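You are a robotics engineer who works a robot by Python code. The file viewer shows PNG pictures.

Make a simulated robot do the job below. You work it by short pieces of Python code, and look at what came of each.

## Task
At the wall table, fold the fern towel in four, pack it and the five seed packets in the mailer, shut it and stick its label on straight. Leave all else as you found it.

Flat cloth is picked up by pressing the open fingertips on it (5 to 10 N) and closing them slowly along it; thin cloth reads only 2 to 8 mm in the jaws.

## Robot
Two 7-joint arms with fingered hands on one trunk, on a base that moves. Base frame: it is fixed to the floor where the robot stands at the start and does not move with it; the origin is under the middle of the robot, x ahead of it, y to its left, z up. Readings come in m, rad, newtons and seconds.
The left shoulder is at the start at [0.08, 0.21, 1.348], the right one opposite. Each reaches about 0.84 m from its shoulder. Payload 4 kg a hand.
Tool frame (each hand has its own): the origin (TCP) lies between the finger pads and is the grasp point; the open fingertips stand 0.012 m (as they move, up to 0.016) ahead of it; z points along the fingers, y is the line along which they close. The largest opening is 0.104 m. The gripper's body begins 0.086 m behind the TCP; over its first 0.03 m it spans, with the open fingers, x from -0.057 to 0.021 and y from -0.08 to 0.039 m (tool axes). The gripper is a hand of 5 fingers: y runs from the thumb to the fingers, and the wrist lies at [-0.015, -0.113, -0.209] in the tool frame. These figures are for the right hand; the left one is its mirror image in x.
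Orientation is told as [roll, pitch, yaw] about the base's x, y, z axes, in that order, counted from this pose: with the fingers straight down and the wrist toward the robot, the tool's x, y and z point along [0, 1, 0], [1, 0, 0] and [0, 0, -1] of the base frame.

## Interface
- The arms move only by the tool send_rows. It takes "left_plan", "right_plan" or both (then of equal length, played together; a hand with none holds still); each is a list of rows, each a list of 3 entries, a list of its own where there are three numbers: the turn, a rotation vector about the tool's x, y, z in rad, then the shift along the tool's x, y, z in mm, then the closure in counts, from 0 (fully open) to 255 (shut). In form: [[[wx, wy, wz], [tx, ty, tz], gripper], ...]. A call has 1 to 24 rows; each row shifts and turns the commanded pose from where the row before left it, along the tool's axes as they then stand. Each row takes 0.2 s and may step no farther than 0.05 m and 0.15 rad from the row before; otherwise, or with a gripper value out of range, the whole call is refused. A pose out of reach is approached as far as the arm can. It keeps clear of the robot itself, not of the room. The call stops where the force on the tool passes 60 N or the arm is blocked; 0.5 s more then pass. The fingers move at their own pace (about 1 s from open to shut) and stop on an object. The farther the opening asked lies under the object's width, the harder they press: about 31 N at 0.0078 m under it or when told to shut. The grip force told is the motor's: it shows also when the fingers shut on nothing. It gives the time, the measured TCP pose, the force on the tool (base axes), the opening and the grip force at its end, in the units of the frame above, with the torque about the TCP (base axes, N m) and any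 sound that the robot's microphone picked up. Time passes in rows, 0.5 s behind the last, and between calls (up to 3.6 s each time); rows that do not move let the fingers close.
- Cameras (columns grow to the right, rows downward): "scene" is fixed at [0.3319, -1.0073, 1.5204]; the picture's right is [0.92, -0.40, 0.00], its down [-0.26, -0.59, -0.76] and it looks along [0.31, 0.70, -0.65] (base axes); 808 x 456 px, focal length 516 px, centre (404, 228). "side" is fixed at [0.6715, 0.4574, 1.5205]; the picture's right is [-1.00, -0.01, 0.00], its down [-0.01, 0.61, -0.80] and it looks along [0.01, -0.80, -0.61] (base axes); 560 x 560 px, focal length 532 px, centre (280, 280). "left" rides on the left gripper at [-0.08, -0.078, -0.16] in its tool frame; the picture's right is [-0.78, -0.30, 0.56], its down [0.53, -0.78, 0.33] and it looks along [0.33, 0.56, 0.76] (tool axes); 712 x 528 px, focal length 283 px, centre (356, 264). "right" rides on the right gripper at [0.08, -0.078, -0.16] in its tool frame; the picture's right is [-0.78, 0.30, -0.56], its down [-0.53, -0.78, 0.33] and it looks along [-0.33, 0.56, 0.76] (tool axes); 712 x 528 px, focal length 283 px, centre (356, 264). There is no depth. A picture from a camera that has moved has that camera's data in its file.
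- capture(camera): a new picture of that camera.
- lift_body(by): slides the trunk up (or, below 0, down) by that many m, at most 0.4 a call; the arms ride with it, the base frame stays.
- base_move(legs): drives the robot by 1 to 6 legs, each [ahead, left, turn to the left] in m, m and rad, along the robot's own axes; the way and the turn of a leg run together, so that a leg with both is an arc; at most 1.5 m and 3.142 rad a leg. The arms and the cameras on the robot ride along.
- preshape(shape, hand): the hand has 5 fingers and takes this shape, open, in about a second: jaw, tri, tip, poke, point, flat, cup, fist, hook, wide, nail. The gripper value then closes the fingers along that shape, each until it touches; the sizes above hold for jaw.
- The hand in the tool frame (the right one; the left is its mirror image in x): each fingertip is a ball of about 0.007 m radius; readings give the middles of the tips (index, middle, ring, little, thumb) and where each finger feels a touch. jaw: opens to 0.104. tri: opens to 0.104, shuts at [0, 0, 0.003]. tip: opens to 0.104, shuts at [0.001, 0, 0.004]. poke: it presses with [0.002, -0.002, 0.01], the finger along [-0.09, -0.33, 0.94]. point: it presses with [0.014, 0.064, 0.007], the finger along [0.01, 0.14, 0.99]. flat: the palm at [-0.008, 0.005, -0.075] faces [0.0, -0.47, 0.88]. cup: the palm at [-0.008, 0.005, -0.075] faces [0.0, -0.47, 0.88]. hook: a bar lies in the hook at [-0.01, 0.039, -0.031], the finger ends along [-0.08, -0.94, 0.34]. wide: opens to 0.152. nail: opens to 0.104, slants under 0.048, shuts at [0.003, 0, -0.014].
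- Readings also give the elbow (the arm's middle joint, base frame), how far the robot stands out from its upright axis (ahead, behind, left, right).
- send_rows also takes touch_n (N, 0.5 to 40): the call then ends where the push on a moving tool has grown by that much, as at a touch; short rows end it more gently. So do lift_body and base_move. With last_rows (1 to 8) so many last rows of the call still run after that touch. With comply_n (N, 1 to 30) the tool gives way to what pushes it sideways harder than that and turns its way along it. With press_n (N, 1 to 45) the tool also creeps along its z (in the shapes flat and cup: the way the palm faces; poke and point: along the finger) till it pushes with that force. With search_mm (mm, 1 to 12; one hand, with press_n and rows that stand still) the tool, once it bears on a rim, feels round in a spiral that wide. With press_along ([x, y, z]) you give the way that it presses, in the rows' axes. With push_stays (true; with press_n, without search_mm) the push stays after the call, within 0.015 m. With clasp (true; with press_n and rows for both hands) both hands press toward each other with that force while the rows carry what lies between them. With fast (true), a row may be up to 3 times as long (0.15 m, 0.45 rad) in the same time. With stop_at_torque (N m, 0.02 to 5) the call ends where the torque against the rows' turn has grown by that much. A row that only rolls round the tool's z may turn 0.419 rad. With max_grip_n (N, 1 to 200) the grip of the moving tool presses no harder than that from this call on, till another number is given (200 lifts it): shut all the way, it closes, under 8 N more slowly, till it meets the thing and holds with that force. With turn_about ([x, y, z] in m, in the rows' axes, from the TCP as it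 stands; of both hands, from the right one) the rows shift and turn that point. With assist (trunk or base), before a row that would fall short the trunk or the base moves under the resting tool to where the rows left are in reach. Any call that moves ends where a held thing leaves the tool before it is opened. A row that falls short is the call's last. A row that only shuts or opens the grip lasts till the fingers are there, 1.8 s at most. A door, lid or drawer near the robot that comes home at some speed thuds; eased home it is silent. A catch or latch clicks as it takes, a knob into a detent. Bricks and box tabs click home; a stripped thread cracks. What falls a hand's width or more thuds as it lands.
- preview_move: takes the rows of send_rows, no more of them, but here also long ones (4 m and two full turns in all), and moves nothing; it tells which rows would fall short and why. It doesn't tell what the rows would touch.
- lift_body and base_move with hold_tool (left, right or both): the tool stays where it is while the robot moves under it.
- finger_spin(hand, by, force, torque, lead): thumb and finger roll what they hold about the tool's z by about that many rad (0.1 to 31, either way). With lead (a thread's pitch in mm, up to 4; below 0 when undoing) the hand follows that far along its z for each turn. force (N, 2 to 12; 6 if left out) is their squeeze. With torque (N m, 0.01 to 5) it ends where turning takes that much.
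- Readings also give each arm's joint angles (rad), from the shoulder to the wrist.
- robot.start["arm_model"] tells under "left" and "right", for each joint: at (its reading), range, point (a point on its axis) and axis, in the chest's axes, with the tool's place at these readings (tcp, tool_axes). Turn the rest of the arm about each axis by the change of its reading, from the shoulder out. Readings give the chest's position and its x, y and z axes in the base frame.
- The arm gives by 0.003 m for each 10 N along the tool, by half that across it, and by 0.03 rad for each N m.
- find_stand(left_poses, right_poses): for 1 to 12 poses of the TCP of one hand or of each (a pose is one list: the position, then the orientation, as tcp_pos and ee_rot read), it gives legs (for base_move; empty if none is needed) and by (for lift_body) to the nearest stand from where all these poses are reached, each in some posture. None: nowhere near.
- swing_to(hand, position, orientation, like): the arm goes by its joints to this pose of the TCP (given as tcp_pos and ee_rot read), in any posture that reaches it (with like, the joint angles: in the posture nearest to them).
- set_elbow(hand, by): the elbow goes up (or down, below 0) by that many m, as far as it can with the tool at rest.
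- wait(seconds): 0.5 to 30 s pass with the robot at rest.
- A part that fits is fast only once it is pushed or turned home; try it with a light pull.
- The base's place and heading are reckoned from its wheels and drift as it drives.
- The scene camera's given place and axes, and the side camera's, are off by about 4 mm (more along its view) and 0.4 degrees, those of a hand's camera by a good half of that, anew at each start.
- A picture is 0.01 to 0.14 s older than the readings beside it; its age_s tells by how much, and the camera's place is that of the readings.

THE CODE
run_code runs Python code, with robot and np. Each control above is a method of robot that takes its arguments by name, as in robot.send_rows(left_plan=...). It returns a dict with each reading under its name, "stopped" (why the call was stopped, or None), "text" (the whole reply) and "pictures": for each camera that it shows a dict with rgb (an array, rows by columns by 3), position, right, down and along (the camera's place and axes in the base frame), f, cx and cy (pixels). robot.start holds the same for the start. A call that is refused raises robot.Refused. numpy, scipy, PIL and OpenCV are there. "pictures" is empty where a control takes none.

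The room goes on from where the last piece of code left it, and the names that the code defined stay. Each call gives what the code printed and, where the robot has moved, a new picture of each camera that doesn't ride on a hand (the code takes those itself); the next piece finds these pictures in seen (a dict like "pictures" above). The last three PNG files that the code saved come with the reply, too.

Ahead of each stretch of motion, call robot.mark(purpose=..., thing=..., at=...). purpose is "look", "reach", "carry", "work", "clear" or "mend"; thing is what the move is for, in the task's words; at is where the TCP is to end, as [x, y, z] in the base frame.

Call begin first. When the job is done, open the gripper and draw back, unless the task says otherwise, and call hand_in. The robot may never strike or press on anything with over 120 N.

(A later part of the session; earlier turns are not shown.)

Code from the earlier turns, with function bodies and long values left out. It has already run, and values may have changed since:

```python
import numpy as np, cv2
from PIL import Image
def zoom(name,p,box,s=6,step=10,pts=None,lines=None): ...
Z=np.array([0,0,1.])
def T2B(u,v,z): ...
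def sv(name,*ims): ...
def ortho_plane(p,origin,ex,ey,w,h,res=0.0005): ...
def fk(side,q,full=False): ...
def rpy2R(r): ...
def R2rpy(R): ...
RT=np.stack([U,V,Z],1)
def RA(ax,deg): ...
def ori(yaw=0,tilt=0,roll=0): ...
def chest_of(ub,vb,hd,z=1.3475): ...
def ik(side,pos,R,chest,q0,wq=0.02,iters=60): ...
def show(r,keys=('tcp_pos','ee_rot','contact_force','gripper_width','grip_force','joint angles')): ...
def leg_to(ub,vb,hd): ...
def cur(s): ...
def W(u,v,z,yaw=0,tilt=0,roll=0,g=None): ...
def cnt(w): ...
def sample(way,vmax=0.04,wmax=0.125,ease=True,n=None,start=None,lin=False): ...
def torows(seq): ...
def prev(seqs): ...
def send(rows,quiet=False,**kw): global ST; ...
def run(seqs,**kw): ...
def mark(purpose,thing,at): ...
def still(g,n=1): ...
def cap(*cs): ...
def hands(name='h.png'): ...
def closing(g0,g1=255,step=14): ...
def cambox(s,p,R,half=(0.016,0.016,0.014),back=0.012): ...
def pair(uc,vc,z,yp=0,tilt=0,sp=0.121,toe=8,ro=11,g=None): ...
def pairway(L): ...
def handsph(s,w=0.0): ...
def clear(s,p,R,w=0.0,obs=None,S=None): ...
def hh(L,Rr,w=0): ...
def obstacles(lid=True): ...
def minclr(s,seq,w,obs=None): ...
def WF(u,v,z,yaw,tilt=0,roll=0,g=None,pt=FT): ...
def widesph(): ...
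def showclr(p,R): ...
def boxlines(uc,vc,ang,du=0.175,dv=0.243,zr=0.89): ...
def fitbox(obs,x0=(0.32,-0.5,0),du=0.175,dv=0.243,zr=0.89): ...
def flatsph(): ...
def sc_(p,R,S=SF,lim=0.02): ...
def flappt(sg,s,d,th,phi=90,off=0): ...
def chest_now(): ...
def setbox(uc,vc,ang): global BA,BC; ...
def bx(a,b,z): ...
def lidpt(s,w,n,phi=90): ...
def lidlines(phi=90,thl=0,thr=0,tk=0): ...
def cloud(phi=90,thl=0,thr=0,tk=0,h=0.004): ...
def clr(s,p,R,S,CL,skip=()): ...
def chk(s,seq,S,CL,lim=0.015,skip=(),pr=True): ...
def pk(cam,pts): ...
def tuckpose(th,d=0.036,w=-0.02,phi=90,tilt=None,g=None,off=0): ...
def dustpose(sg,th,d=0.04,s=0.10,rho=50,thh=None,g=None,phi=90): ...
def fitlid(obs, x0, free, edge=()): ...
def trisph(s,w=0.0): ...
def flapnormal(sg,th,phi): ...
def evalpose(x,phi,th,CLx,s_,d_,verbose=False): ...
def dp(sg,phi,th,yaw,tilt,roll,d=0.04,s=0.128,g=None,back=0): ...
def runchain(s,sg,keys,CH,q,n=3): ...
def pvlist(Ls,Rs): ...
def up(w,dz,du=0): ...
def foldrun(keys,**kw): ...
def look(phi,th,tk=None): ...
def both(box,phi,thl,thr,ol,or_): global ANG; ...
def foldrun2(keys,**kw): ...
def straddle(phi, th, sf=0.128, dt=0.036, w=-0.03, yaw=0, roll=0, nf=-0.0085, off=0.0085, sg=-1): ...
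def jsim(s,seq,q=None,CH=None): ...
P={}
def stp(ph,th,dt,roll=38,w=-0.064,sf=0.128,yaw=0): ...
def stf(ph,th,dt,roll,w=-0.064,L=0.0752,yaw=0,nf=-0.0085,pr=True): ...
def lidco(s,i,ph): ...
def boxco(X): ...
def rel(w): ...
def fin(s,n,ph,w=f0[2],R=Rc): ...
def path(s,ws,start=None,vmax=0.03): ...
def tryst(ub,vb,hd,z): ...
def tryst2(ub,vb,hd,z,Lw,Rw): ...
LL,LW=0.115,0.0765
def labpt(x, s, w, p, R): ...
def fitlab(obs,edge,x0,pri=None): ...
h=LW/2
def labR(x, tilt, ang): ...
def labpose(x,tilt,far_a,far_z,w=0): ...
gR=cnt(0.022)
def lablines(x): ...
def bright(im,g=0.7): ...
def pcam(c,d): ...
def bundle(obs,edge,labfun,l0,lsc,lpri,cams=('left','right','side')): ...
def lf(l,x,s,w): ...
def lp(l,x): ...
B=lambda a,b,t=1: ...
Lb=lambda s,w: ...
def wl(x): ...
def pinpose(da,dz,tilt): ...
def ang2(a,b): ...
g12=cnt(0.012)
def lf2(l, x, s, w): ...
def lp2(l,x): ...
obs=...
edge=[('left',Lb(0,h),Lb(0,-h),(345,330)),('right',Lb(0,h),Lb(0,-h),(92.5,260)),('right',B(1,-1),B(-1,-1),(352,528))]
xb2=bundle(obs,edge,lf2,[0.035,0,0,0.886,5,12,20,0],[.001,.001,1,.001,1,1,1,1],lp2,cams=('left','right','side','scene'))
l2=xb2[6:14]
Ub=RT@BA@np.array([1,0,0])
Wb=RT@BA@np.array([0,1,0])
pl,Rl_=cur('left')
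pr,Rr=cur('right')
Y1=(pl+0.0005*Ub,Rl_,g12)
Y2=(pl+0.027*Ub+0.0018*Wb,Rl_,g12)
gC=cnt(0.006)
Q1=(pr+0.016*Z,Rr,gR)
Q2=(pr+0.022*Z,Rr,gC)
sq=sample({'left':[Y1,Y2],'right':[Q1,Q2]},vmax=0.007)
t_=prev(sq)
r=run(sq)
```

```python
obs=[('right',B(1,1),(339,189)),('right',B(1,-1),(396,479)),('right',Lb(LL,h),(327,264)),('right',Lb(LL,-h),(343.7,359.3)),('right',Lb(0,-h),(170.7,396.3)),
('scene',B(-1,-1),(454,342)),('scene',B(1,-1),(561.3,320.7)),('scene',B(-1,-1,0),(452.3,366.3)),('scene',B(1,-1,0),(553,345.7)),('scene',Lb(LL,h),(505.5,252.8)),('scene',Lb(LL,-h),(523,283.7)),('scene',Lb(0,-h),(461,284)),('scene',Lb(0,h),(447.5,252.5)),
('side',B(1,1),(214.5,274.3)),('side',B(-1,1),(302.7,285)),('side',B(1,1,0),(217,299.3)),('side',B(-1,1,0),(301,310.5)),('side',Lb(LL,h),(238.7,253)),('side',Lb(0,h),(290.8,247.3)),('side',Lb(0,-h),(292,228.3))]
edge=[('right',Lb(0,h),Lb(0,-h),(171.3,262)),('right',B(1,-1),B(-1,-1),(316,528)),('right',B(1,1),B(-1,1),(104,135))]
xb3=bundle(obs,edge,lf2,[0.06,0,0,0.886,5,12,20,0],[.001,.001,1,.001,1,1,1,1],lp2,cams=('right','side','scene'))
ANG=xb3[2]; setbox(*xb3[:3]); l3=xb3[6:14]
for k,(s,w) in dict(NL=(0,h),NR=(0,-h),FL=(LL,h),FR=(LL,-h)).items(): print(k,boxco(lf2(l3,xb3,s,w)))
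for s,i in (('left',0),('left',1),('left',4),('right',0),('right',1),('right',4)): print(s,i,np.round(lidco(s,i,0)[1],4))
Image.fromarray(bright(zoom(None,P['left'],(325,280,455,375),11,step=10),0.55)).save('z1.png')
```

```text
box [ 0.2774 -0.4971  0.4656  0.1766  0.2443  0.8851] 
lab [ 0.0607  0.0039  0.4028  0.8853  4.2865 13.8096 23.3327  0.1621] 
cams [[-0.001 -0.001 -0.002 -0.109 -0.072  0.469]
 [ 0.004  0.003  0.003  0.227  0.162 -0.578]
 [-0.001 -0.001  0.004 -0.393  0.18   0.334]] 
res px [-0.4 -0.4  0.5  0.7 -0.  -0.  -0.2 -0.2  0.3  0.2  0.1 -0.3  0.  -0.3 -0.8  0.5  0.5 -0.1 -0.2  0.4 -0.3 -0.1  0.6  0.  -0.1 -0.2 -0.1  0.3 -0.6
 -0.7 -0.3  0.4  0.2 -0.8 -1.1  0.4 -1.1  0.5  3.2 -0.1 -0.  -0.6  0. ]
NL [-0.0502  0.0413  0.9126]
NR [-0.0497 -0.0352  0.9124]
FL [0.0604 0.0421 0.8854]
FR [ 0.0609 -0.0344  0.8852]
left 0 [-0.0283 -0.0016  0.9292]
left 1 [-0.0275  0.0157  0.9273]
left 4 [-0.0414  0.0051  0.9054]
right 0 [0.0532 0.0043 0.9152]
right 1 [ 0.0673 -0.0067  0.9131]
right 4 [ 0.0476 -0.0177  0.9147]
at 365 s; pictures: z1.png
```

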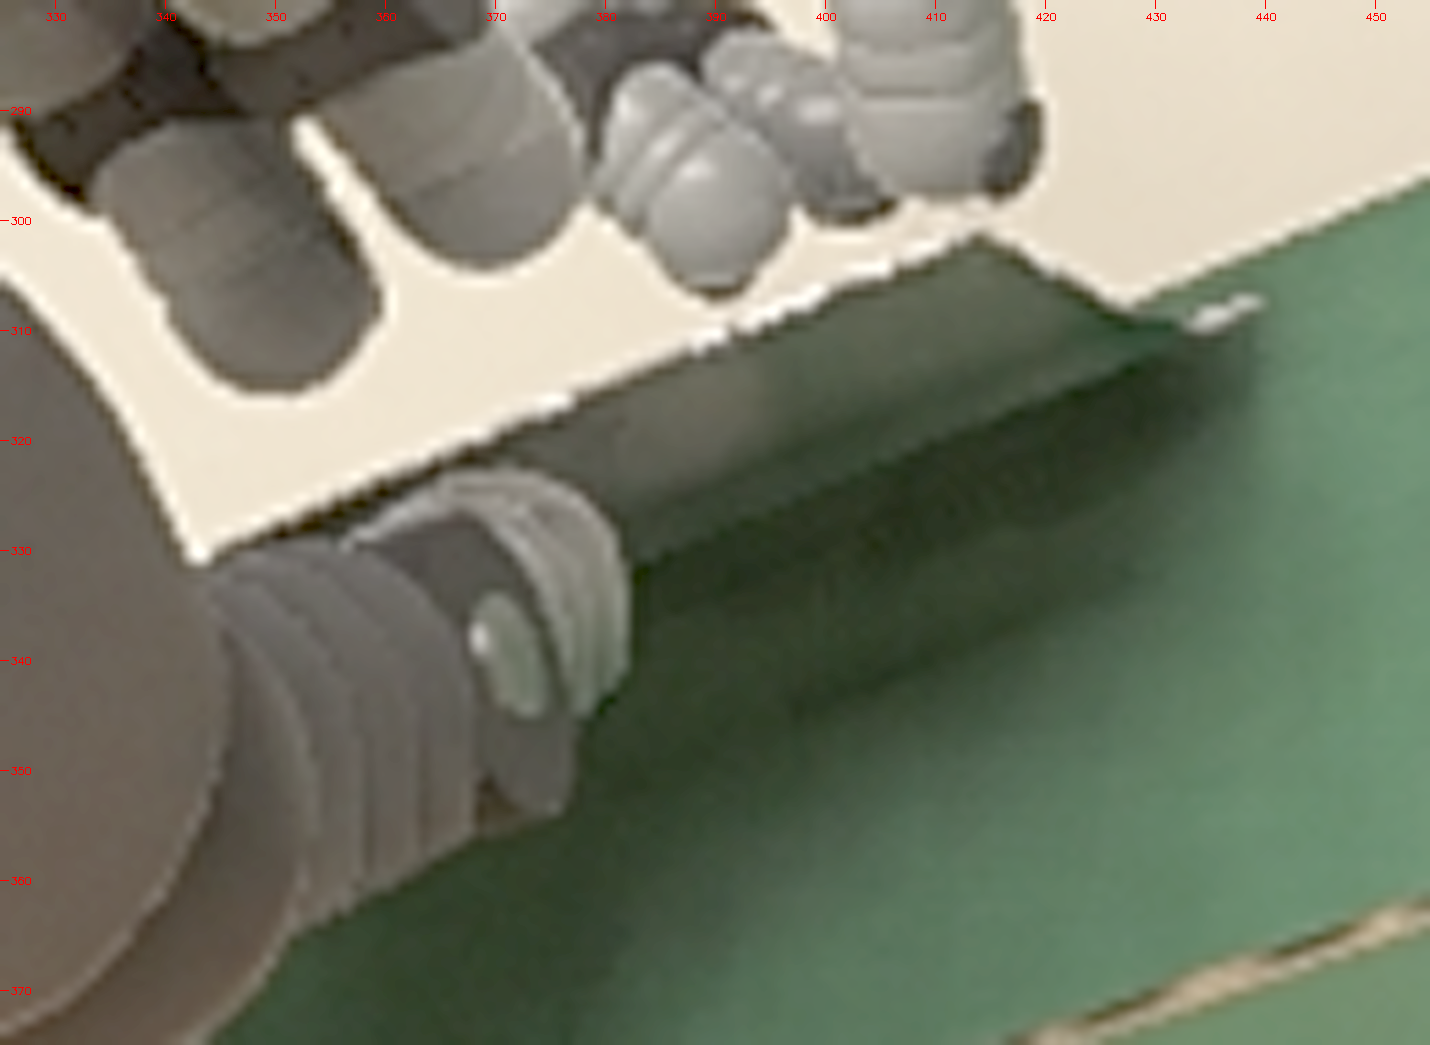

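```python
Ub=RT@BA@np.array([1,0,0]); Wb=RT@BA@np.array([0,1,0])
pr,Rr=cur('right')
Q=(pr-0.012*Ub+0.011*Wb+(0.9015-pr[2])*Z,Rr,gC); Qm=(pr-0.009*Ub+0.008*Wb-0.004*Z,Rr,gC)
mark('work','label',Q[0])
r=run(sample({'right':[Qm,Q]},n=4))
r=send({'right':still(gC,8)},press_n=9,push_stays=True)
print(r.get('right_touch'),r.get('right_mean force'),r['right_fingertips'])
cap('right','side'); A0=zoom(None,P['right'],(130,200,430,440),3,step=20); S0=zoom(None,P['side'],(215,205,325,275),7,step=10)
pl,Rl_=cur('left'); Y=(pl-0.007*Ub,Rl_,g12)
mark('clear','label',Y[0])
r=run(sample({'left':[Y]},n=5,ease=False),touch_n=2)
print(r.get('right_touch'),r.get('left_touch'))
cap('left','side','scene','right')
sv('z1.png',bright(A0),bright(zoom(None,P['right'],(130,200,430,440),3,step=20)))
sv('z2.png',bright(S0),bright(zoom(None,P['side'],(215,205,325,275),7,step=10)))
Image.fromarray(bright(zoom(None,P['left'],(325,280,455,375),9,step=10),0.55)).save('z3.png')
```

```text
t 366.4 stopped None
left T [ 0.2402 -0.4918  0.9192] rot [-0.242, -1.065, -0.007] F [0.4, 0.4, 0.5] w 0.0122 g 0.1 q [-1.48, 0.915, 2.272, 1.136, 2.005, -0.962, -2.969]
right T [ 0.318  -0.4932  0.9024] rot [0.002, -0.035, 0.814] F [-0.6, 0.1, -0.6] w 0.0048 g 0.0 q [-0.476, 0.88, 0.675, 0.792, 0.115, -1.246, -1.176]
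t 368.2 stopped None
left T [ 0.2379 -0.493   0.9192] rot [-0.242, -1.065, -0.009] F [1.1, -0.2, 0.4] w 0.0125 g 0.0 q [-1.477, 0.913, 2.272, 1.134, 2.005, -0.96, -2.971]
right T [ 0.3173 -0.4932  0.8991] rot [0.001, -0.033, 0.811] F [-1.9, -1.6, 10.0] w 0.007 g 0.1 q [-0.471, 0.881, 0.674, 0.777, 0.117, -1.232, -1.18]
[None, None, None, None, [0.0039, -0.0136, 0.0124]] [-1.11, -0.77, 7.07] [[0.0082, 0.0102, 0.0032], [-0.0096, 0.0088, 0.0052], [-0.024, -0.007, -0.0554], [-0.0372, -0.008, -0.0618], [0.0008, -0.0112, 0.0029]]
t 369.6 stopped None
left T [ 0.2319 -0.4934  0.9197] rot [-0.242, -1.065, -0.007] F [-0.7, -0.1, 0.4] w 0.0125 g 0.1 q [-1.501, 0.92, 2.29, 1.152, 2.009, -0.967, -2.967]
right T [ 0.3169 -0.493   0.8994] rot [0.0, -0.034, 0.81] F [-1.0, 1.1, 10.2] w 0.0052 g 0.0 q [-0.471, 0.881, 0.672, 0.778, 0.117, -1.234, -1.178]
[None, None, None, None, [0.0031, -0.014, 0.0122]] None
at 370 s; pictures: scene, side, z1.png, z2.png, z3.png
```

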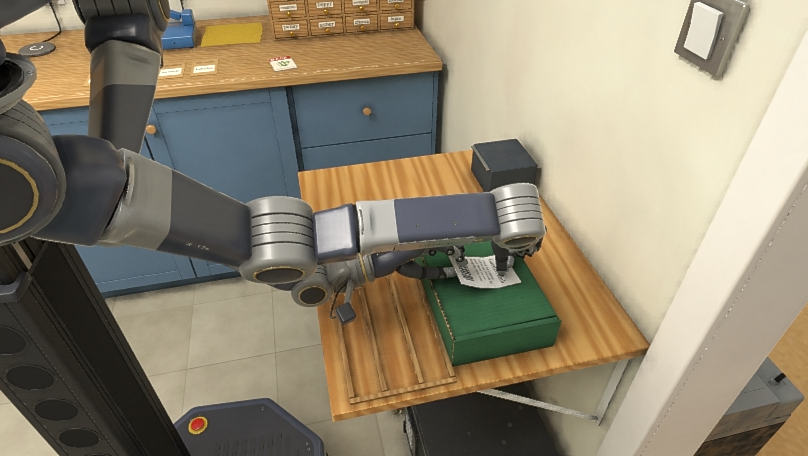

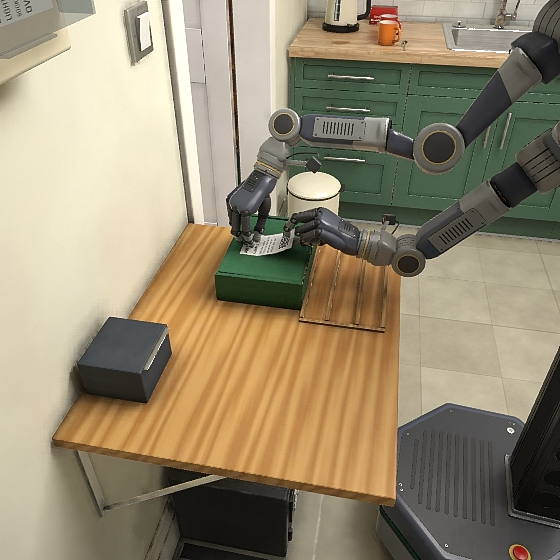

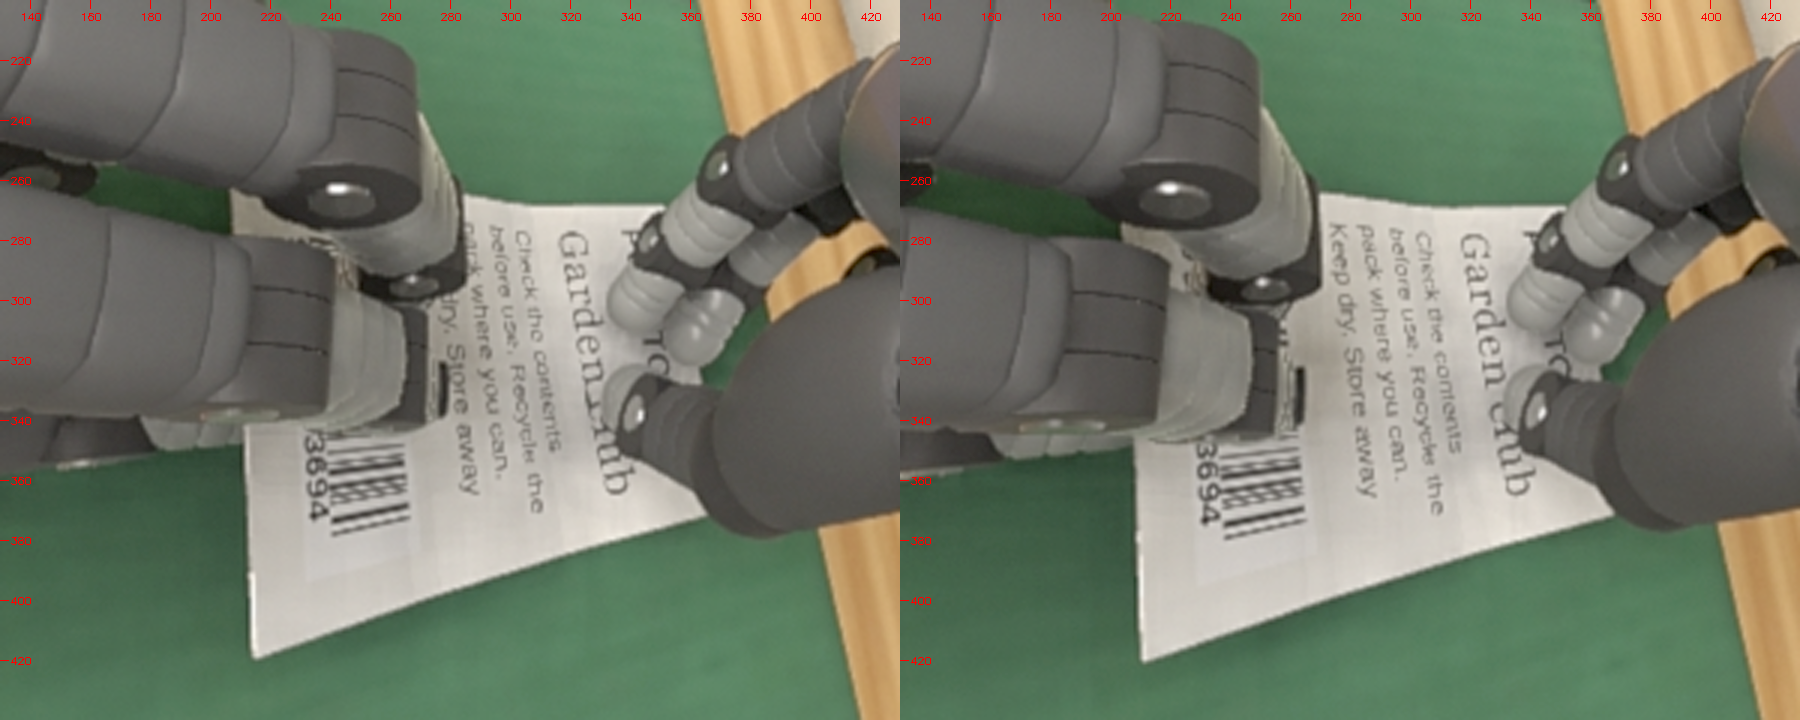

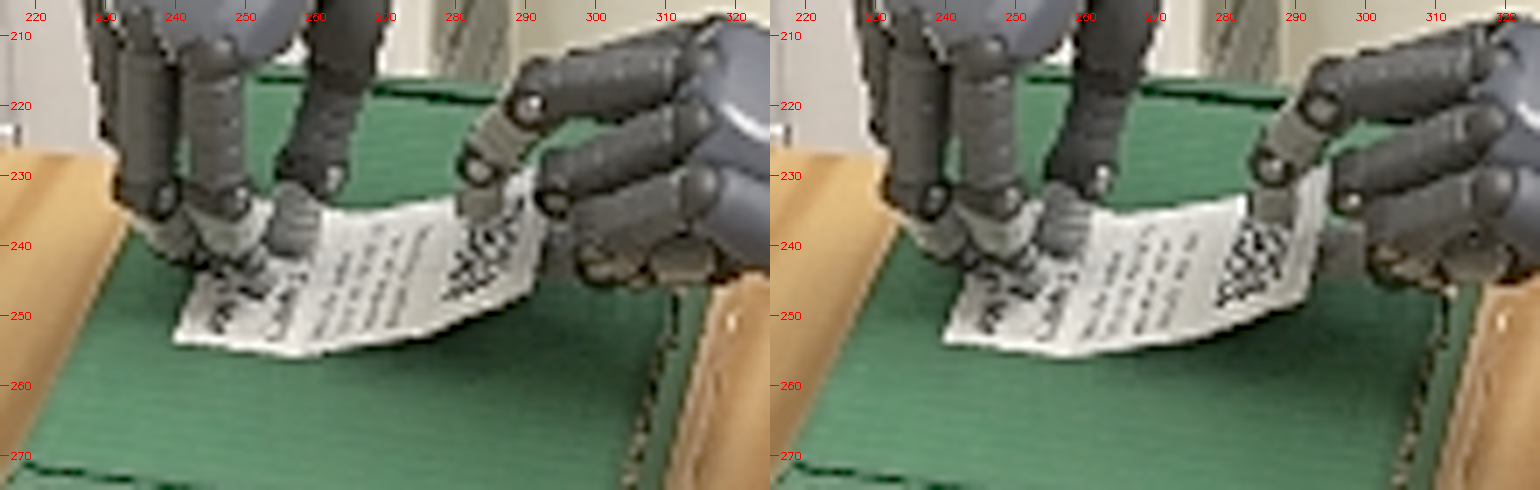

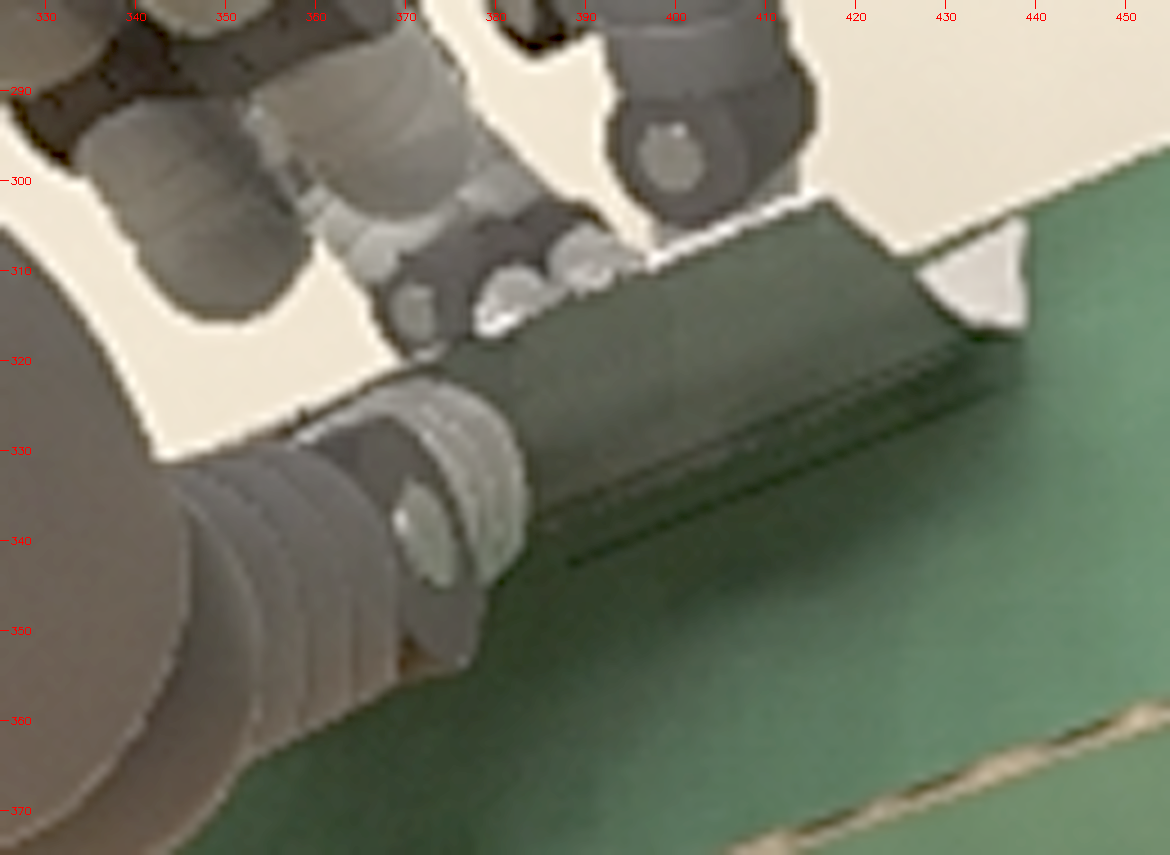

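```python
pl,Rl_=cur('left'); Y=(pl-0.028*Ub,Rl_,g12)
t_=pvlist([Y],None)[0]; assert t_.startswith('every row')
mark('clear','label',Y[0])
r=run(sample({'left':[Y]},n=7,ease=False),touch_n=2.5)
print(r.get('right_touch'),r.get('left_touch'))
cap('left','side','scene','right')
sv('z1.png',bright(zoom(None,P['right'],(60,100,460,500),3,step=20)))
sv('z2.png',bright(zoom(None,P['side'],(205,195,335,315),8,step=10)))
Image.fromarray(bright(zoom(None,P['left'],(300,250,520,400),6,step=10),0.55)).save('z3.png')
```

```text
t 371.4 stopped None
left T [ 0.2047 -0.4951  0.9195] rot [-0.244, -1.065, -0.007] F [0.6, 0.4, 0.6] w 0.0125 g 0.0 q [-1.593, 0.935, 2.351, 1.204, 2.044, -0.99, -2.971]
right T [ 0.3174 -0.4932  0.899 ] rot [0.0, -0.034, 0.81] F [-0.5, 0.2, 9.9] w 0.0071 g 0.0 q [-0.468, 0.883, 0.672, 0.771, 0.117, -1.23, -1.18]
[None, None, None, None, [0.0044, -0.0142, 0.0121]] None
at 371 s; pictures: scene, side, z1.png, z2.png, z3.png
```

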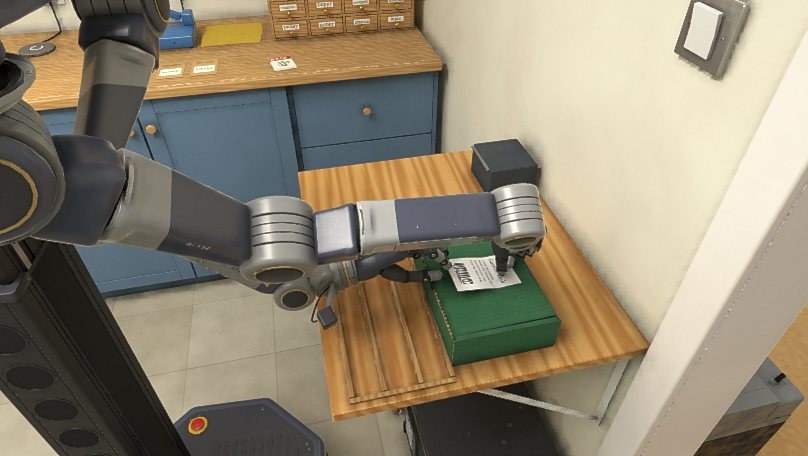

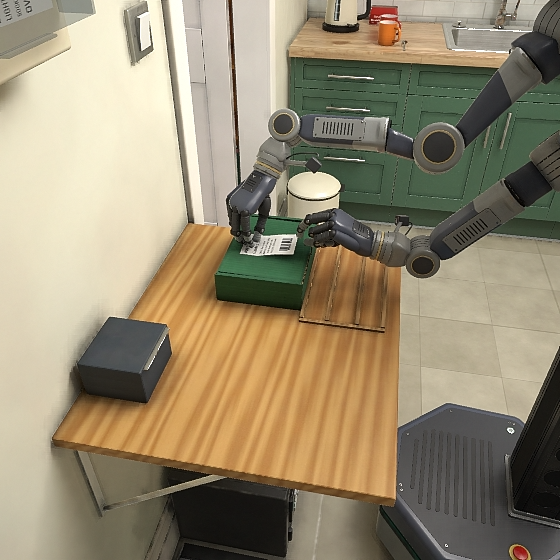

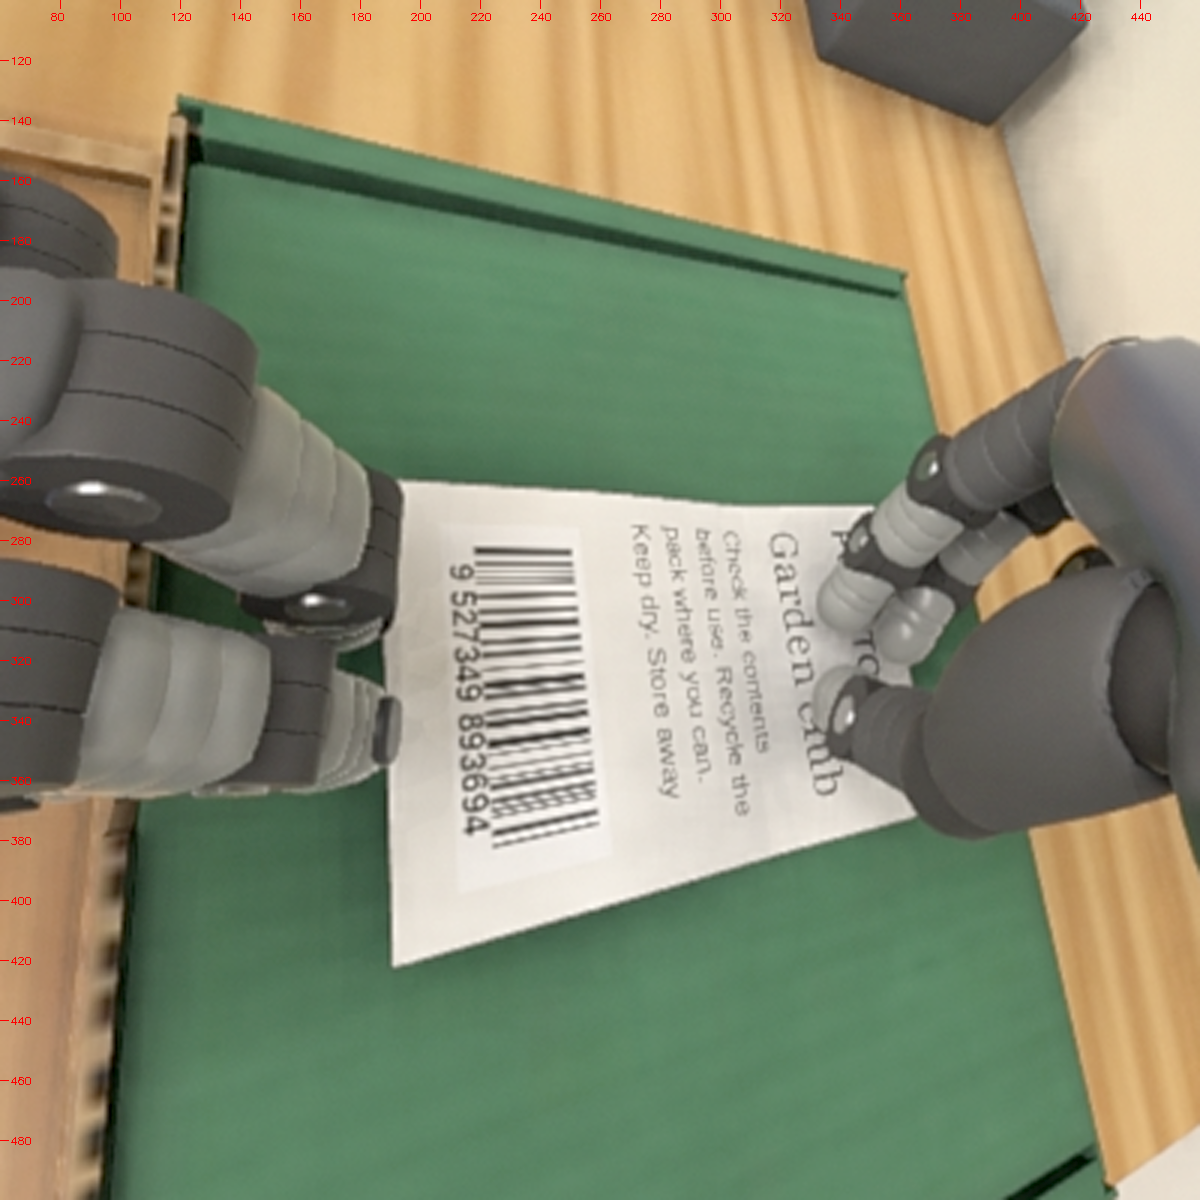

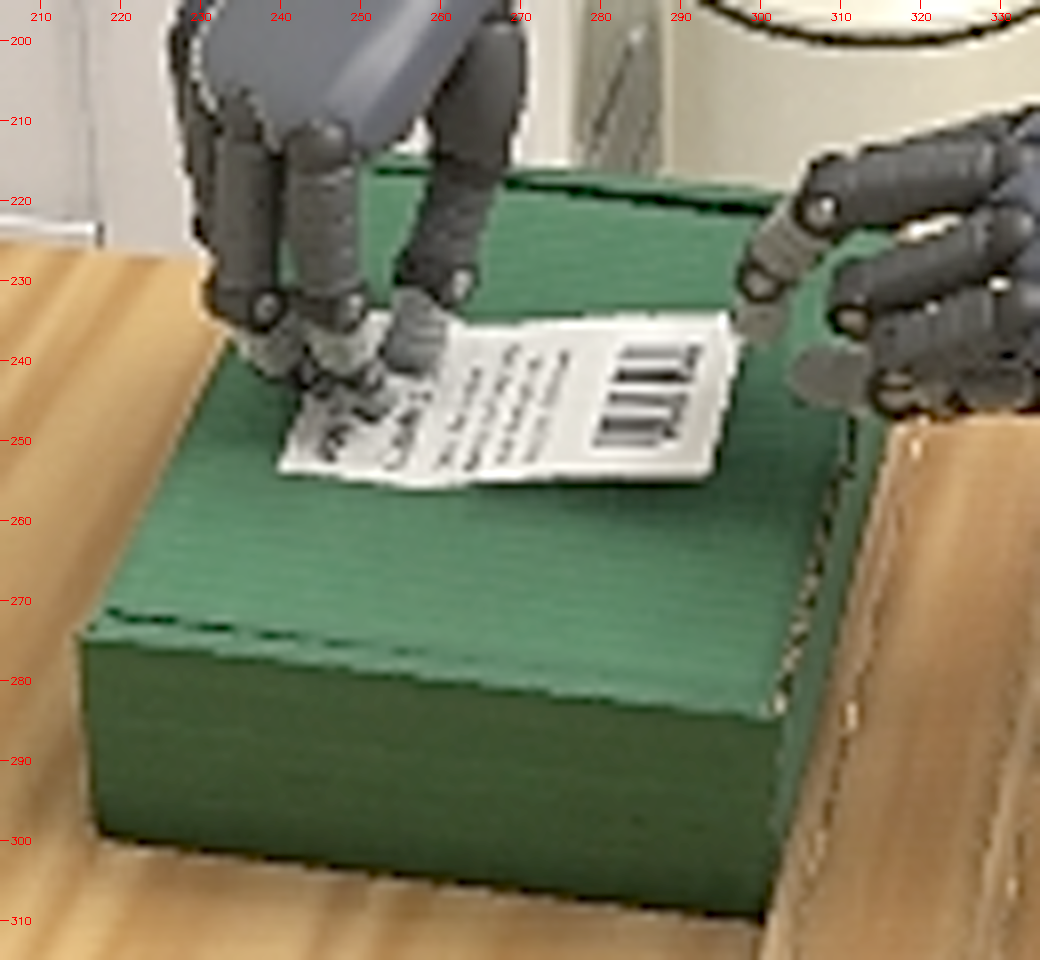

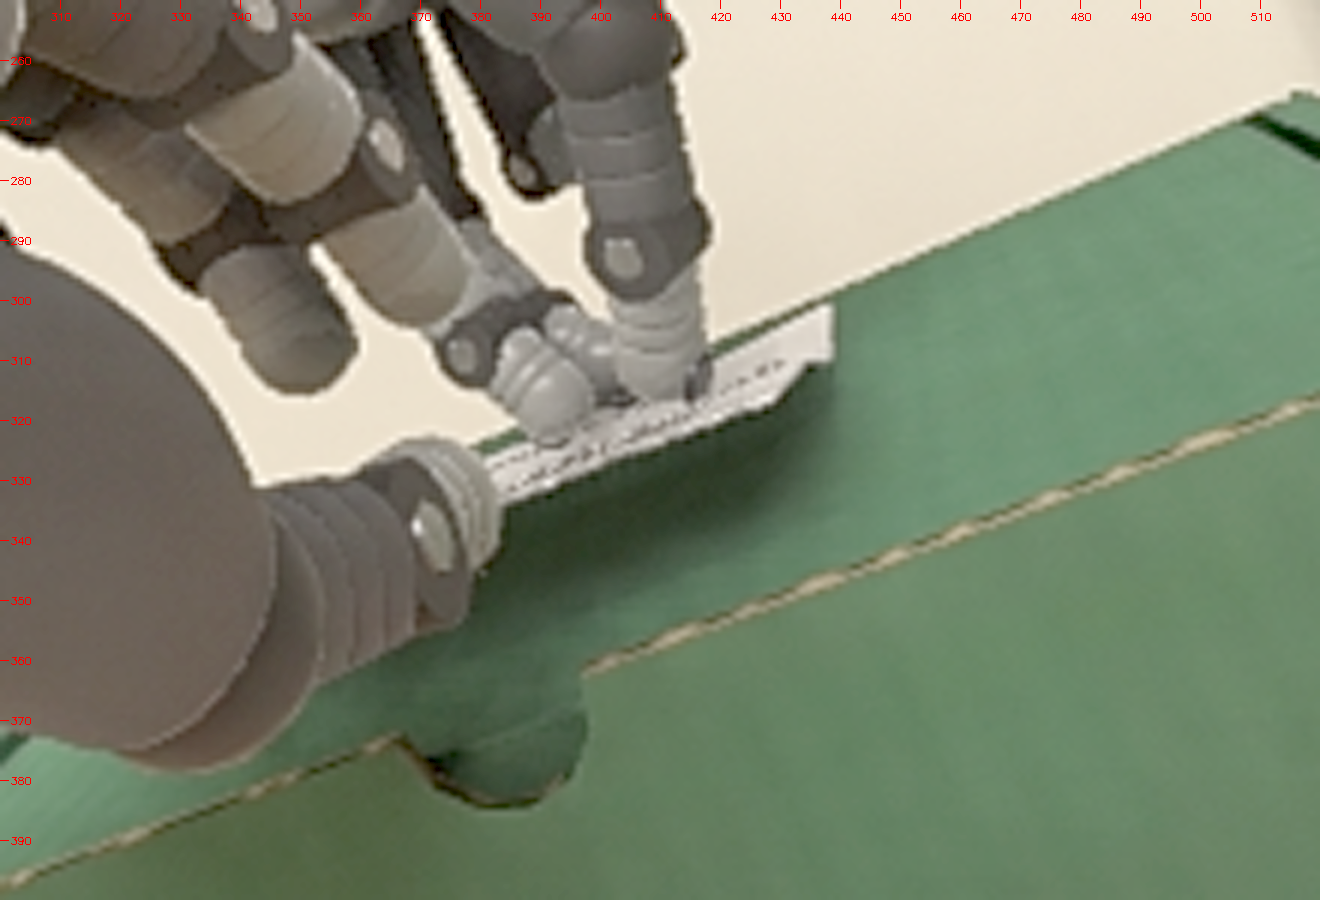

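```python
Image.fromarray(bright(zoom(None,P['scene'],(400,235,580,375),7,step=10))).save('z3.png')
obs=[('right',B(1,1),(362,190.7)),('right',B(-1,1),(119,131.3)),('right',Lb(0,-h),(190.3,422.3)),
('scene',B(-1,-1),(454,342)),('scene',B(1,-1),(561.3,320.7)),('scene',B(-1,-1,0),(452.3,366.3)),('scene',B(1,-1,0),(553,345.7)),
('side',B(1,1),(214.5,274.3)),('side',B(-1,1),(302.7,285)),('side',B(1,1,0),(217,299.3)),('side',B(-1,1,0),(301,310.5)),('side',Lb(LL,h),(239.5,253.8)),('side',Lb(0,h),(294,254.5)),('side',Lb(0,-h),(297.5,234)),
('left',B(1,-1),(516,265)),('left',Lb(LL,-h),(438.7,300.7)),('left',Lb(0,-h),(429,317))]
edge=[('right',Lb(0,h),Lb(0,-h),(188,315)),('right',Lb(0,h),Lb(LL/3,h),(200,260)),('right',Lb(LL,h),Lb(2*LL/3,h),(320,268.3)),('right',Lb(LL,h),Lb(2*LL/3,h),(350,268.3)),('right',Lb(LL,-h),Lb(2*LL/3,-h),(360,374)),('right',Lb(0,-h),Lb(LL/3,-h),(240,408)),('left',Lb(0,h),Lb(0,-h),(385,333.5))]
def lp3(l,x): return [(l[3]-(x[5]-0.0005))/0.001,l[7]/1.0,(x[3]-0.177)/0.001,(x[4]-0.2447)/0.001,(l[4]+1)/2]
xb4=bundle(obs,edge,lf2,[0.06,0,0,0.886,0,12,12,0],[.001,.001,1,.001,1,1,1,1],lp3,cams=('left','right','side','scene'))
l4=xb4[6:14]
for k,(s,w) in dict(NL=(0,h),NR=(0,-h),FL=(LL,h),FR=(LL,-h)).items(): print(k,boxco(lf2(l4,xb4,s,w)))
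```

```text
box [ 0.2806 -0.4946 -0.004   0.1762  0.2442  0.885 ] 
lab [ 0.0583  0.004   1.1237  0.8858 -0.5479 13.512   3.1184  0.3573] 
cams [[-0.001 -0.    -0.002 -0.054  0.288 -0.027]
 [ 0.002  0.001 -0.002  0.156 -0.152  0.42 ]
 [ 0.002  0.     0.     0.248 -0.003 -0.255]
 [-0.002 -0.001  0.003 -0.157  0.17   0.009]] 
res px [ 0.2 -0.2 -0.1 -0.   0.2 -0.2  0.3 -0.4 -0.2 -0.2 -0.5  0.4  0.4  0.1  0.   0.2 -0.5 -0.2 -0.1  0.4  0.3 -0.2 -0.1 -0.6 -0.7 -0.2  1.1  0.6  0.1
 -0.1  0.1  0.5 -0.2 -0.6 -0.2 -0.2  0.1  0.3 -0.4 -0.2 -0.5]
NL [-0.0527  0.0429  0.8967]
NR [-0.0519 -0.0336  0.8963]
FL [0.0611 0.0443 0.8861]
FR [ 0.062  -0.0322  0.8856]
at 371 s; pictures: z3.png
```

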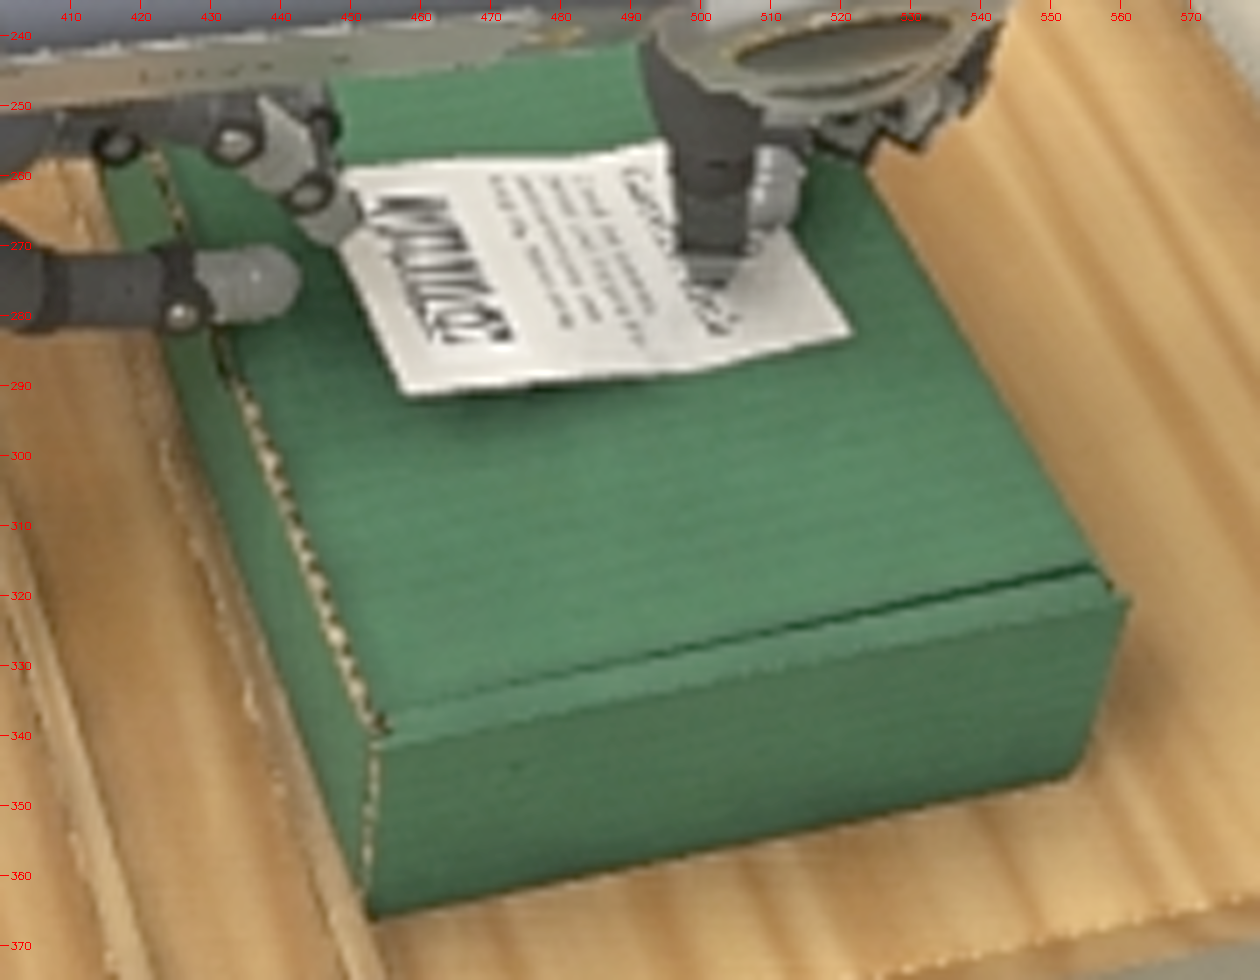

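```python
pl,Rl_=cur('left'); pr,Rr=cur('right')
X3=W(0.165,-0.44,0.955,-3,56,-4,cnt(0.05)); X4=W(0.15,-0.29,1.0,-8,45,0,0)
oR=(57,-2,0)
D1a=(pr+0.010*Z-0.006*Ub,Rr,gC); D1=W(*bx(0.004,0.005,0.907),*oR,gC)
sq=sample({'left':[X3,X4],'right':[D1a,D1]},vmax=0.04,wmax=0.1)
CLc=cloud(0,92,92,92)
print([ (hh(a,b,0.02),min(v[0] for v in clr('left',a[0],a[1],trisph('left',0.104*(1-a[2]/255)),CLc).values())) for a,b in zip(sq['left'],sq['right'])])
t_=prev(sq); assert t_.startswith('every row')
mark('clear','label',X4[0])
r=run(sq)
cap('right','side'); A0=zoom(None,P['right'],(180,200,480,440),3,step=20); S0=zoom(None,P['side'],(215,205,325,275),7,step=10)
mark('work','label',up(D1,-0.009)[0])
r=send({'right':still(gC,10)},press_n=9)
print(r.get('right_touch'),r.get('right_mean force'),r['right_fingertips'])
cap('left','side','scene','right')
sv('z1.png',bright(A0),bright(zoom(None,P['right'],(180,200,480,440),3,step=20)))
sv('z2.png',bright(S0),bright(zoom(None,P['side'],(215,205,325,275),7,step=10)))
Image.fromarray(bright(zoom(None,P['left'],(0,0,712,528),2,step=40),0.7)).save('z3.png')
```

```text
[(0.064, 0.009), (0.074, 0.015), (0.077, 0.036), (0.087, 0.052), (0.104, 0.065), (0.127, 0.078), (0.154, 0.1), (0.177, 0.121), (0.188, 0.132)]
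preview 8 rows: left hand would fall short: row 6, 7 (row 6: joint 1, 3 at its end (1 is at the shoulder); short by 0.01 m and 0.017 rad; another posture of the arm reaches the last pose; with assist the robot looks for a place from which the rows are in reach)
Traceback (most recent call last):
  File "code194", line 9, in <module>
    t_=prev(sq); assert t_.startswith('every row')
                        ~~~~~~~~~~~~~^^^^^^^^^^^^^
AssertionError
at 371 s; pictures: scene, side
```

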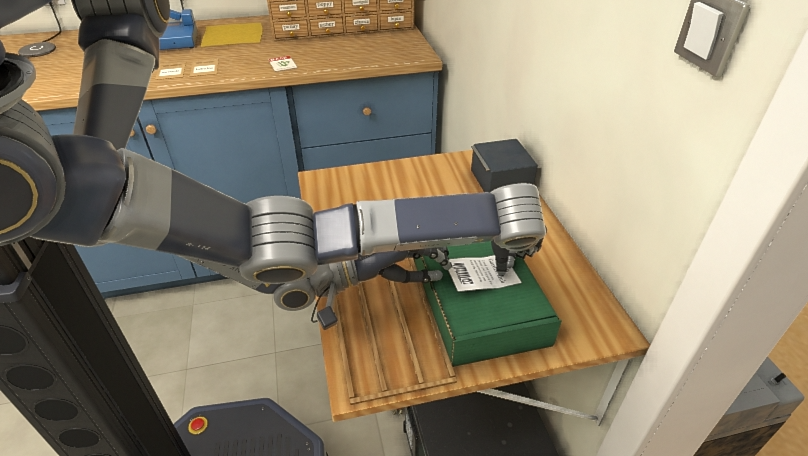

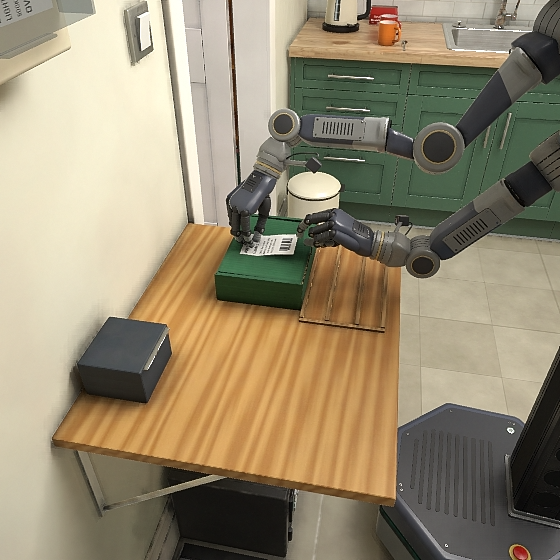

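```python
cands=[[W(0.20,-0.43,0.955,-5,57,-6,cnt(0.05)),W(0.22,-0.27,0.99,-5,55,0,0)],
[W(0.195,-0.43,0.955,-8,57,-6,cnt(0.05)),W(0.20,-0.30,0.98,-15,55,-5,0)],
[W(0.185,-0.44,0.96,-2,55,0,cnt(0.05)),W(0.18,-0.27,1.02,0,40,0,0)],
[W(0.19,-0.44,0.95,-10,60,-8,cnt(0.05)),W(0.18,-0.33,0.97,-22,58,-8,0)]]
SQ=[]
for c_ in cands:
    sq=sample({'left':c_,'right':[D1a,D1]},vmax=0.04,wmax=0.1); SQ.append(sq)
    print(min(hh(a,b,0.02) for a,b in zip(sq['left'],sq['right'])),min(min(v[0] for v in clr('left',a[0],a[1],trisph('left',0.104*(1-a[2]/255)),CLc).values()) for a in sq['left'][1:]))
    t_=prev(sq); print(jsim('left',sq['left']))
```

```text
0.064 0.016
preview 8 rows: every row is in reach
('e0.000 m0.04', array([-1.31,  0.81,  2.37,  1.81,  1.24, -1.08, -1.99]), array([-0.17, -0.47,  1.1 ]), array([-0.01, -0.23,  1.02]))
0.064 0.015
preview 8 rows: every row is in reach
('e0.000 m0.04', array([-1.31,  0.7 ,  2.38,  1.77,  1.21, -1.31, -1.85]), array([-0.18, -0.45,  1.08]), array([-0.02, -0.21,  1.01]))
0.064 0.016
preview 9 rows: every row is in reach
('e0.000 m0.04', array([-1.34,  1.07,  2.35,  2.15,  0.76, -1.02, -1.74]), array([-0.17, -0.52,  1.17]), array([-0.04, -0.25,  1.11]))
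0.064 0.013
preview 8 rows: every row is in reach
('e0.000 m0.04', array([-1.35,  0.63,  2.41,  1.69,  1.27, -1.46, -1.86]), array([-0.19, -0.44,  1.07]), array([-0.02, -0.2 ,  0.98]))
at 371 s; pictures: scene, side
```

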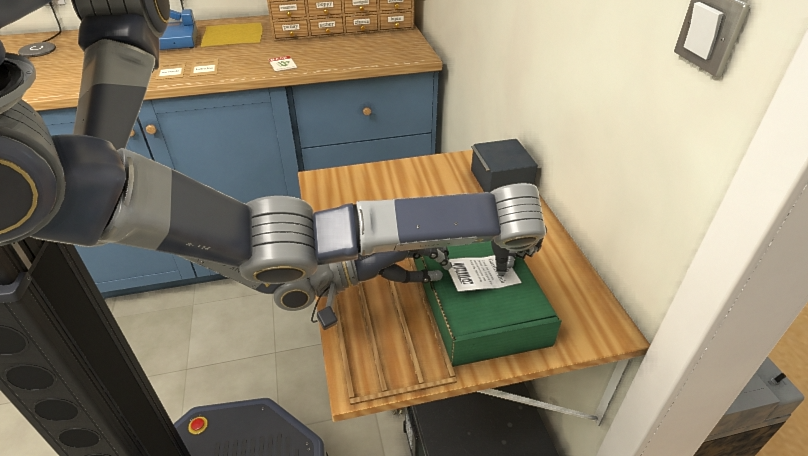

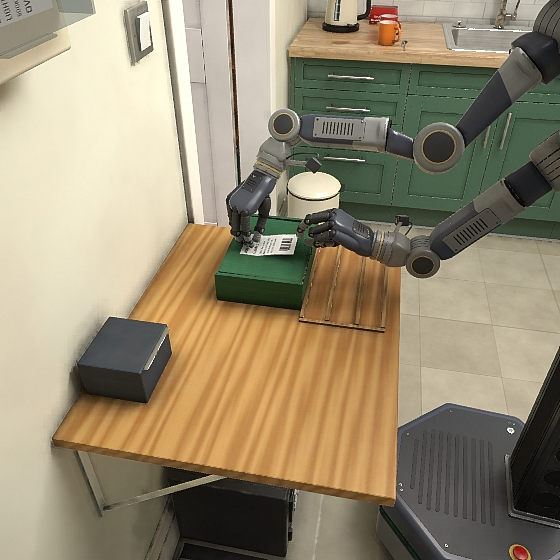

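```python
sq=SQ[3]
mark('clear','label',cands[3][-1][0])
r=run(sq)
cap('right','side'); A0=zoom(None,P['right'],(180,200,480,440),3,step=20); S0=zoom(None,P['side'],(215,205,325,275),7,step=10)
mark('work','label',up(D1,-0.009)[0])
r=send({'right':still(gC,10)},press_n=9)
print(r.get('right_touch'),r.get('right_mean force'),r['right_fingertips'])
cap('left','side','scene','right')
sv('z1.png',bright(A0),bright(zoom(None,P['right'],(180,200,480,440),3,step=20)))
sv('z2.png',bright(S0),bright(zoom(None,P['side'],(215,205,325,275),7,step=10)))
Image.fromarray(bright(zoom(None,P['left'],(0,0,712,528),2,step=40),0.7)).save('z3.png')
```

```text
t 374.0 stopped None
left T [ 0.1798 -0.3272  0.971 ] rot [-0.146, -1.011, -0.557] F [-0.3, 0.6, 0.7] w 0.0949 g 0.0 q [-1.513, 0.55, 2.447, 1.702, 1.379, -1.351, -1.815]
right T [ 0.2815 -0.4911  0.9021] rot [0.002, 0.029, 0.814] F [-0.2, 0.1, -0.7] w 0.0056 g 0.0 q [-0.562, 0.787, 0.661, 0.977, 0.091, -1.342, -1.101]
t 377.5 stopped None
left T [ 0.1794 -0.3274  0.9712] rot [-0.145, -1.01, -0.559] F [0.4, 0.4, -0.4] w 0.0949 g 0.1 q [-1.511, 0.548, 2.443, 1.698, 1.379, -1.347, -1.815]
right T [ 0.2815 -0.4914  0.8988] rot [-0.004, 0.03, 0.815] F [-2.2, -0.2, 10.5] w 0.0055 g 0.0 q [-0.557, 0.787, 0.66, 0.958, 0.093, -1.323, -1.108]
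[[0.0051, 0.0109, 0.0114], [-0.0125, 0.008, 0.0117], None, None, None] [-0.64, 0.55, 8.12] [[0.0085, 0.01, 0.004], [-0.0078, 0.0093, 0.0039], [-0.024, -0.007, -0.0554], [-0.0372, -0.008, -0.0618], [0.0008, -0.0112, 0.0029]]
at 379 s; pictures: scene, side, z1.png, z2.png, z3.png
```

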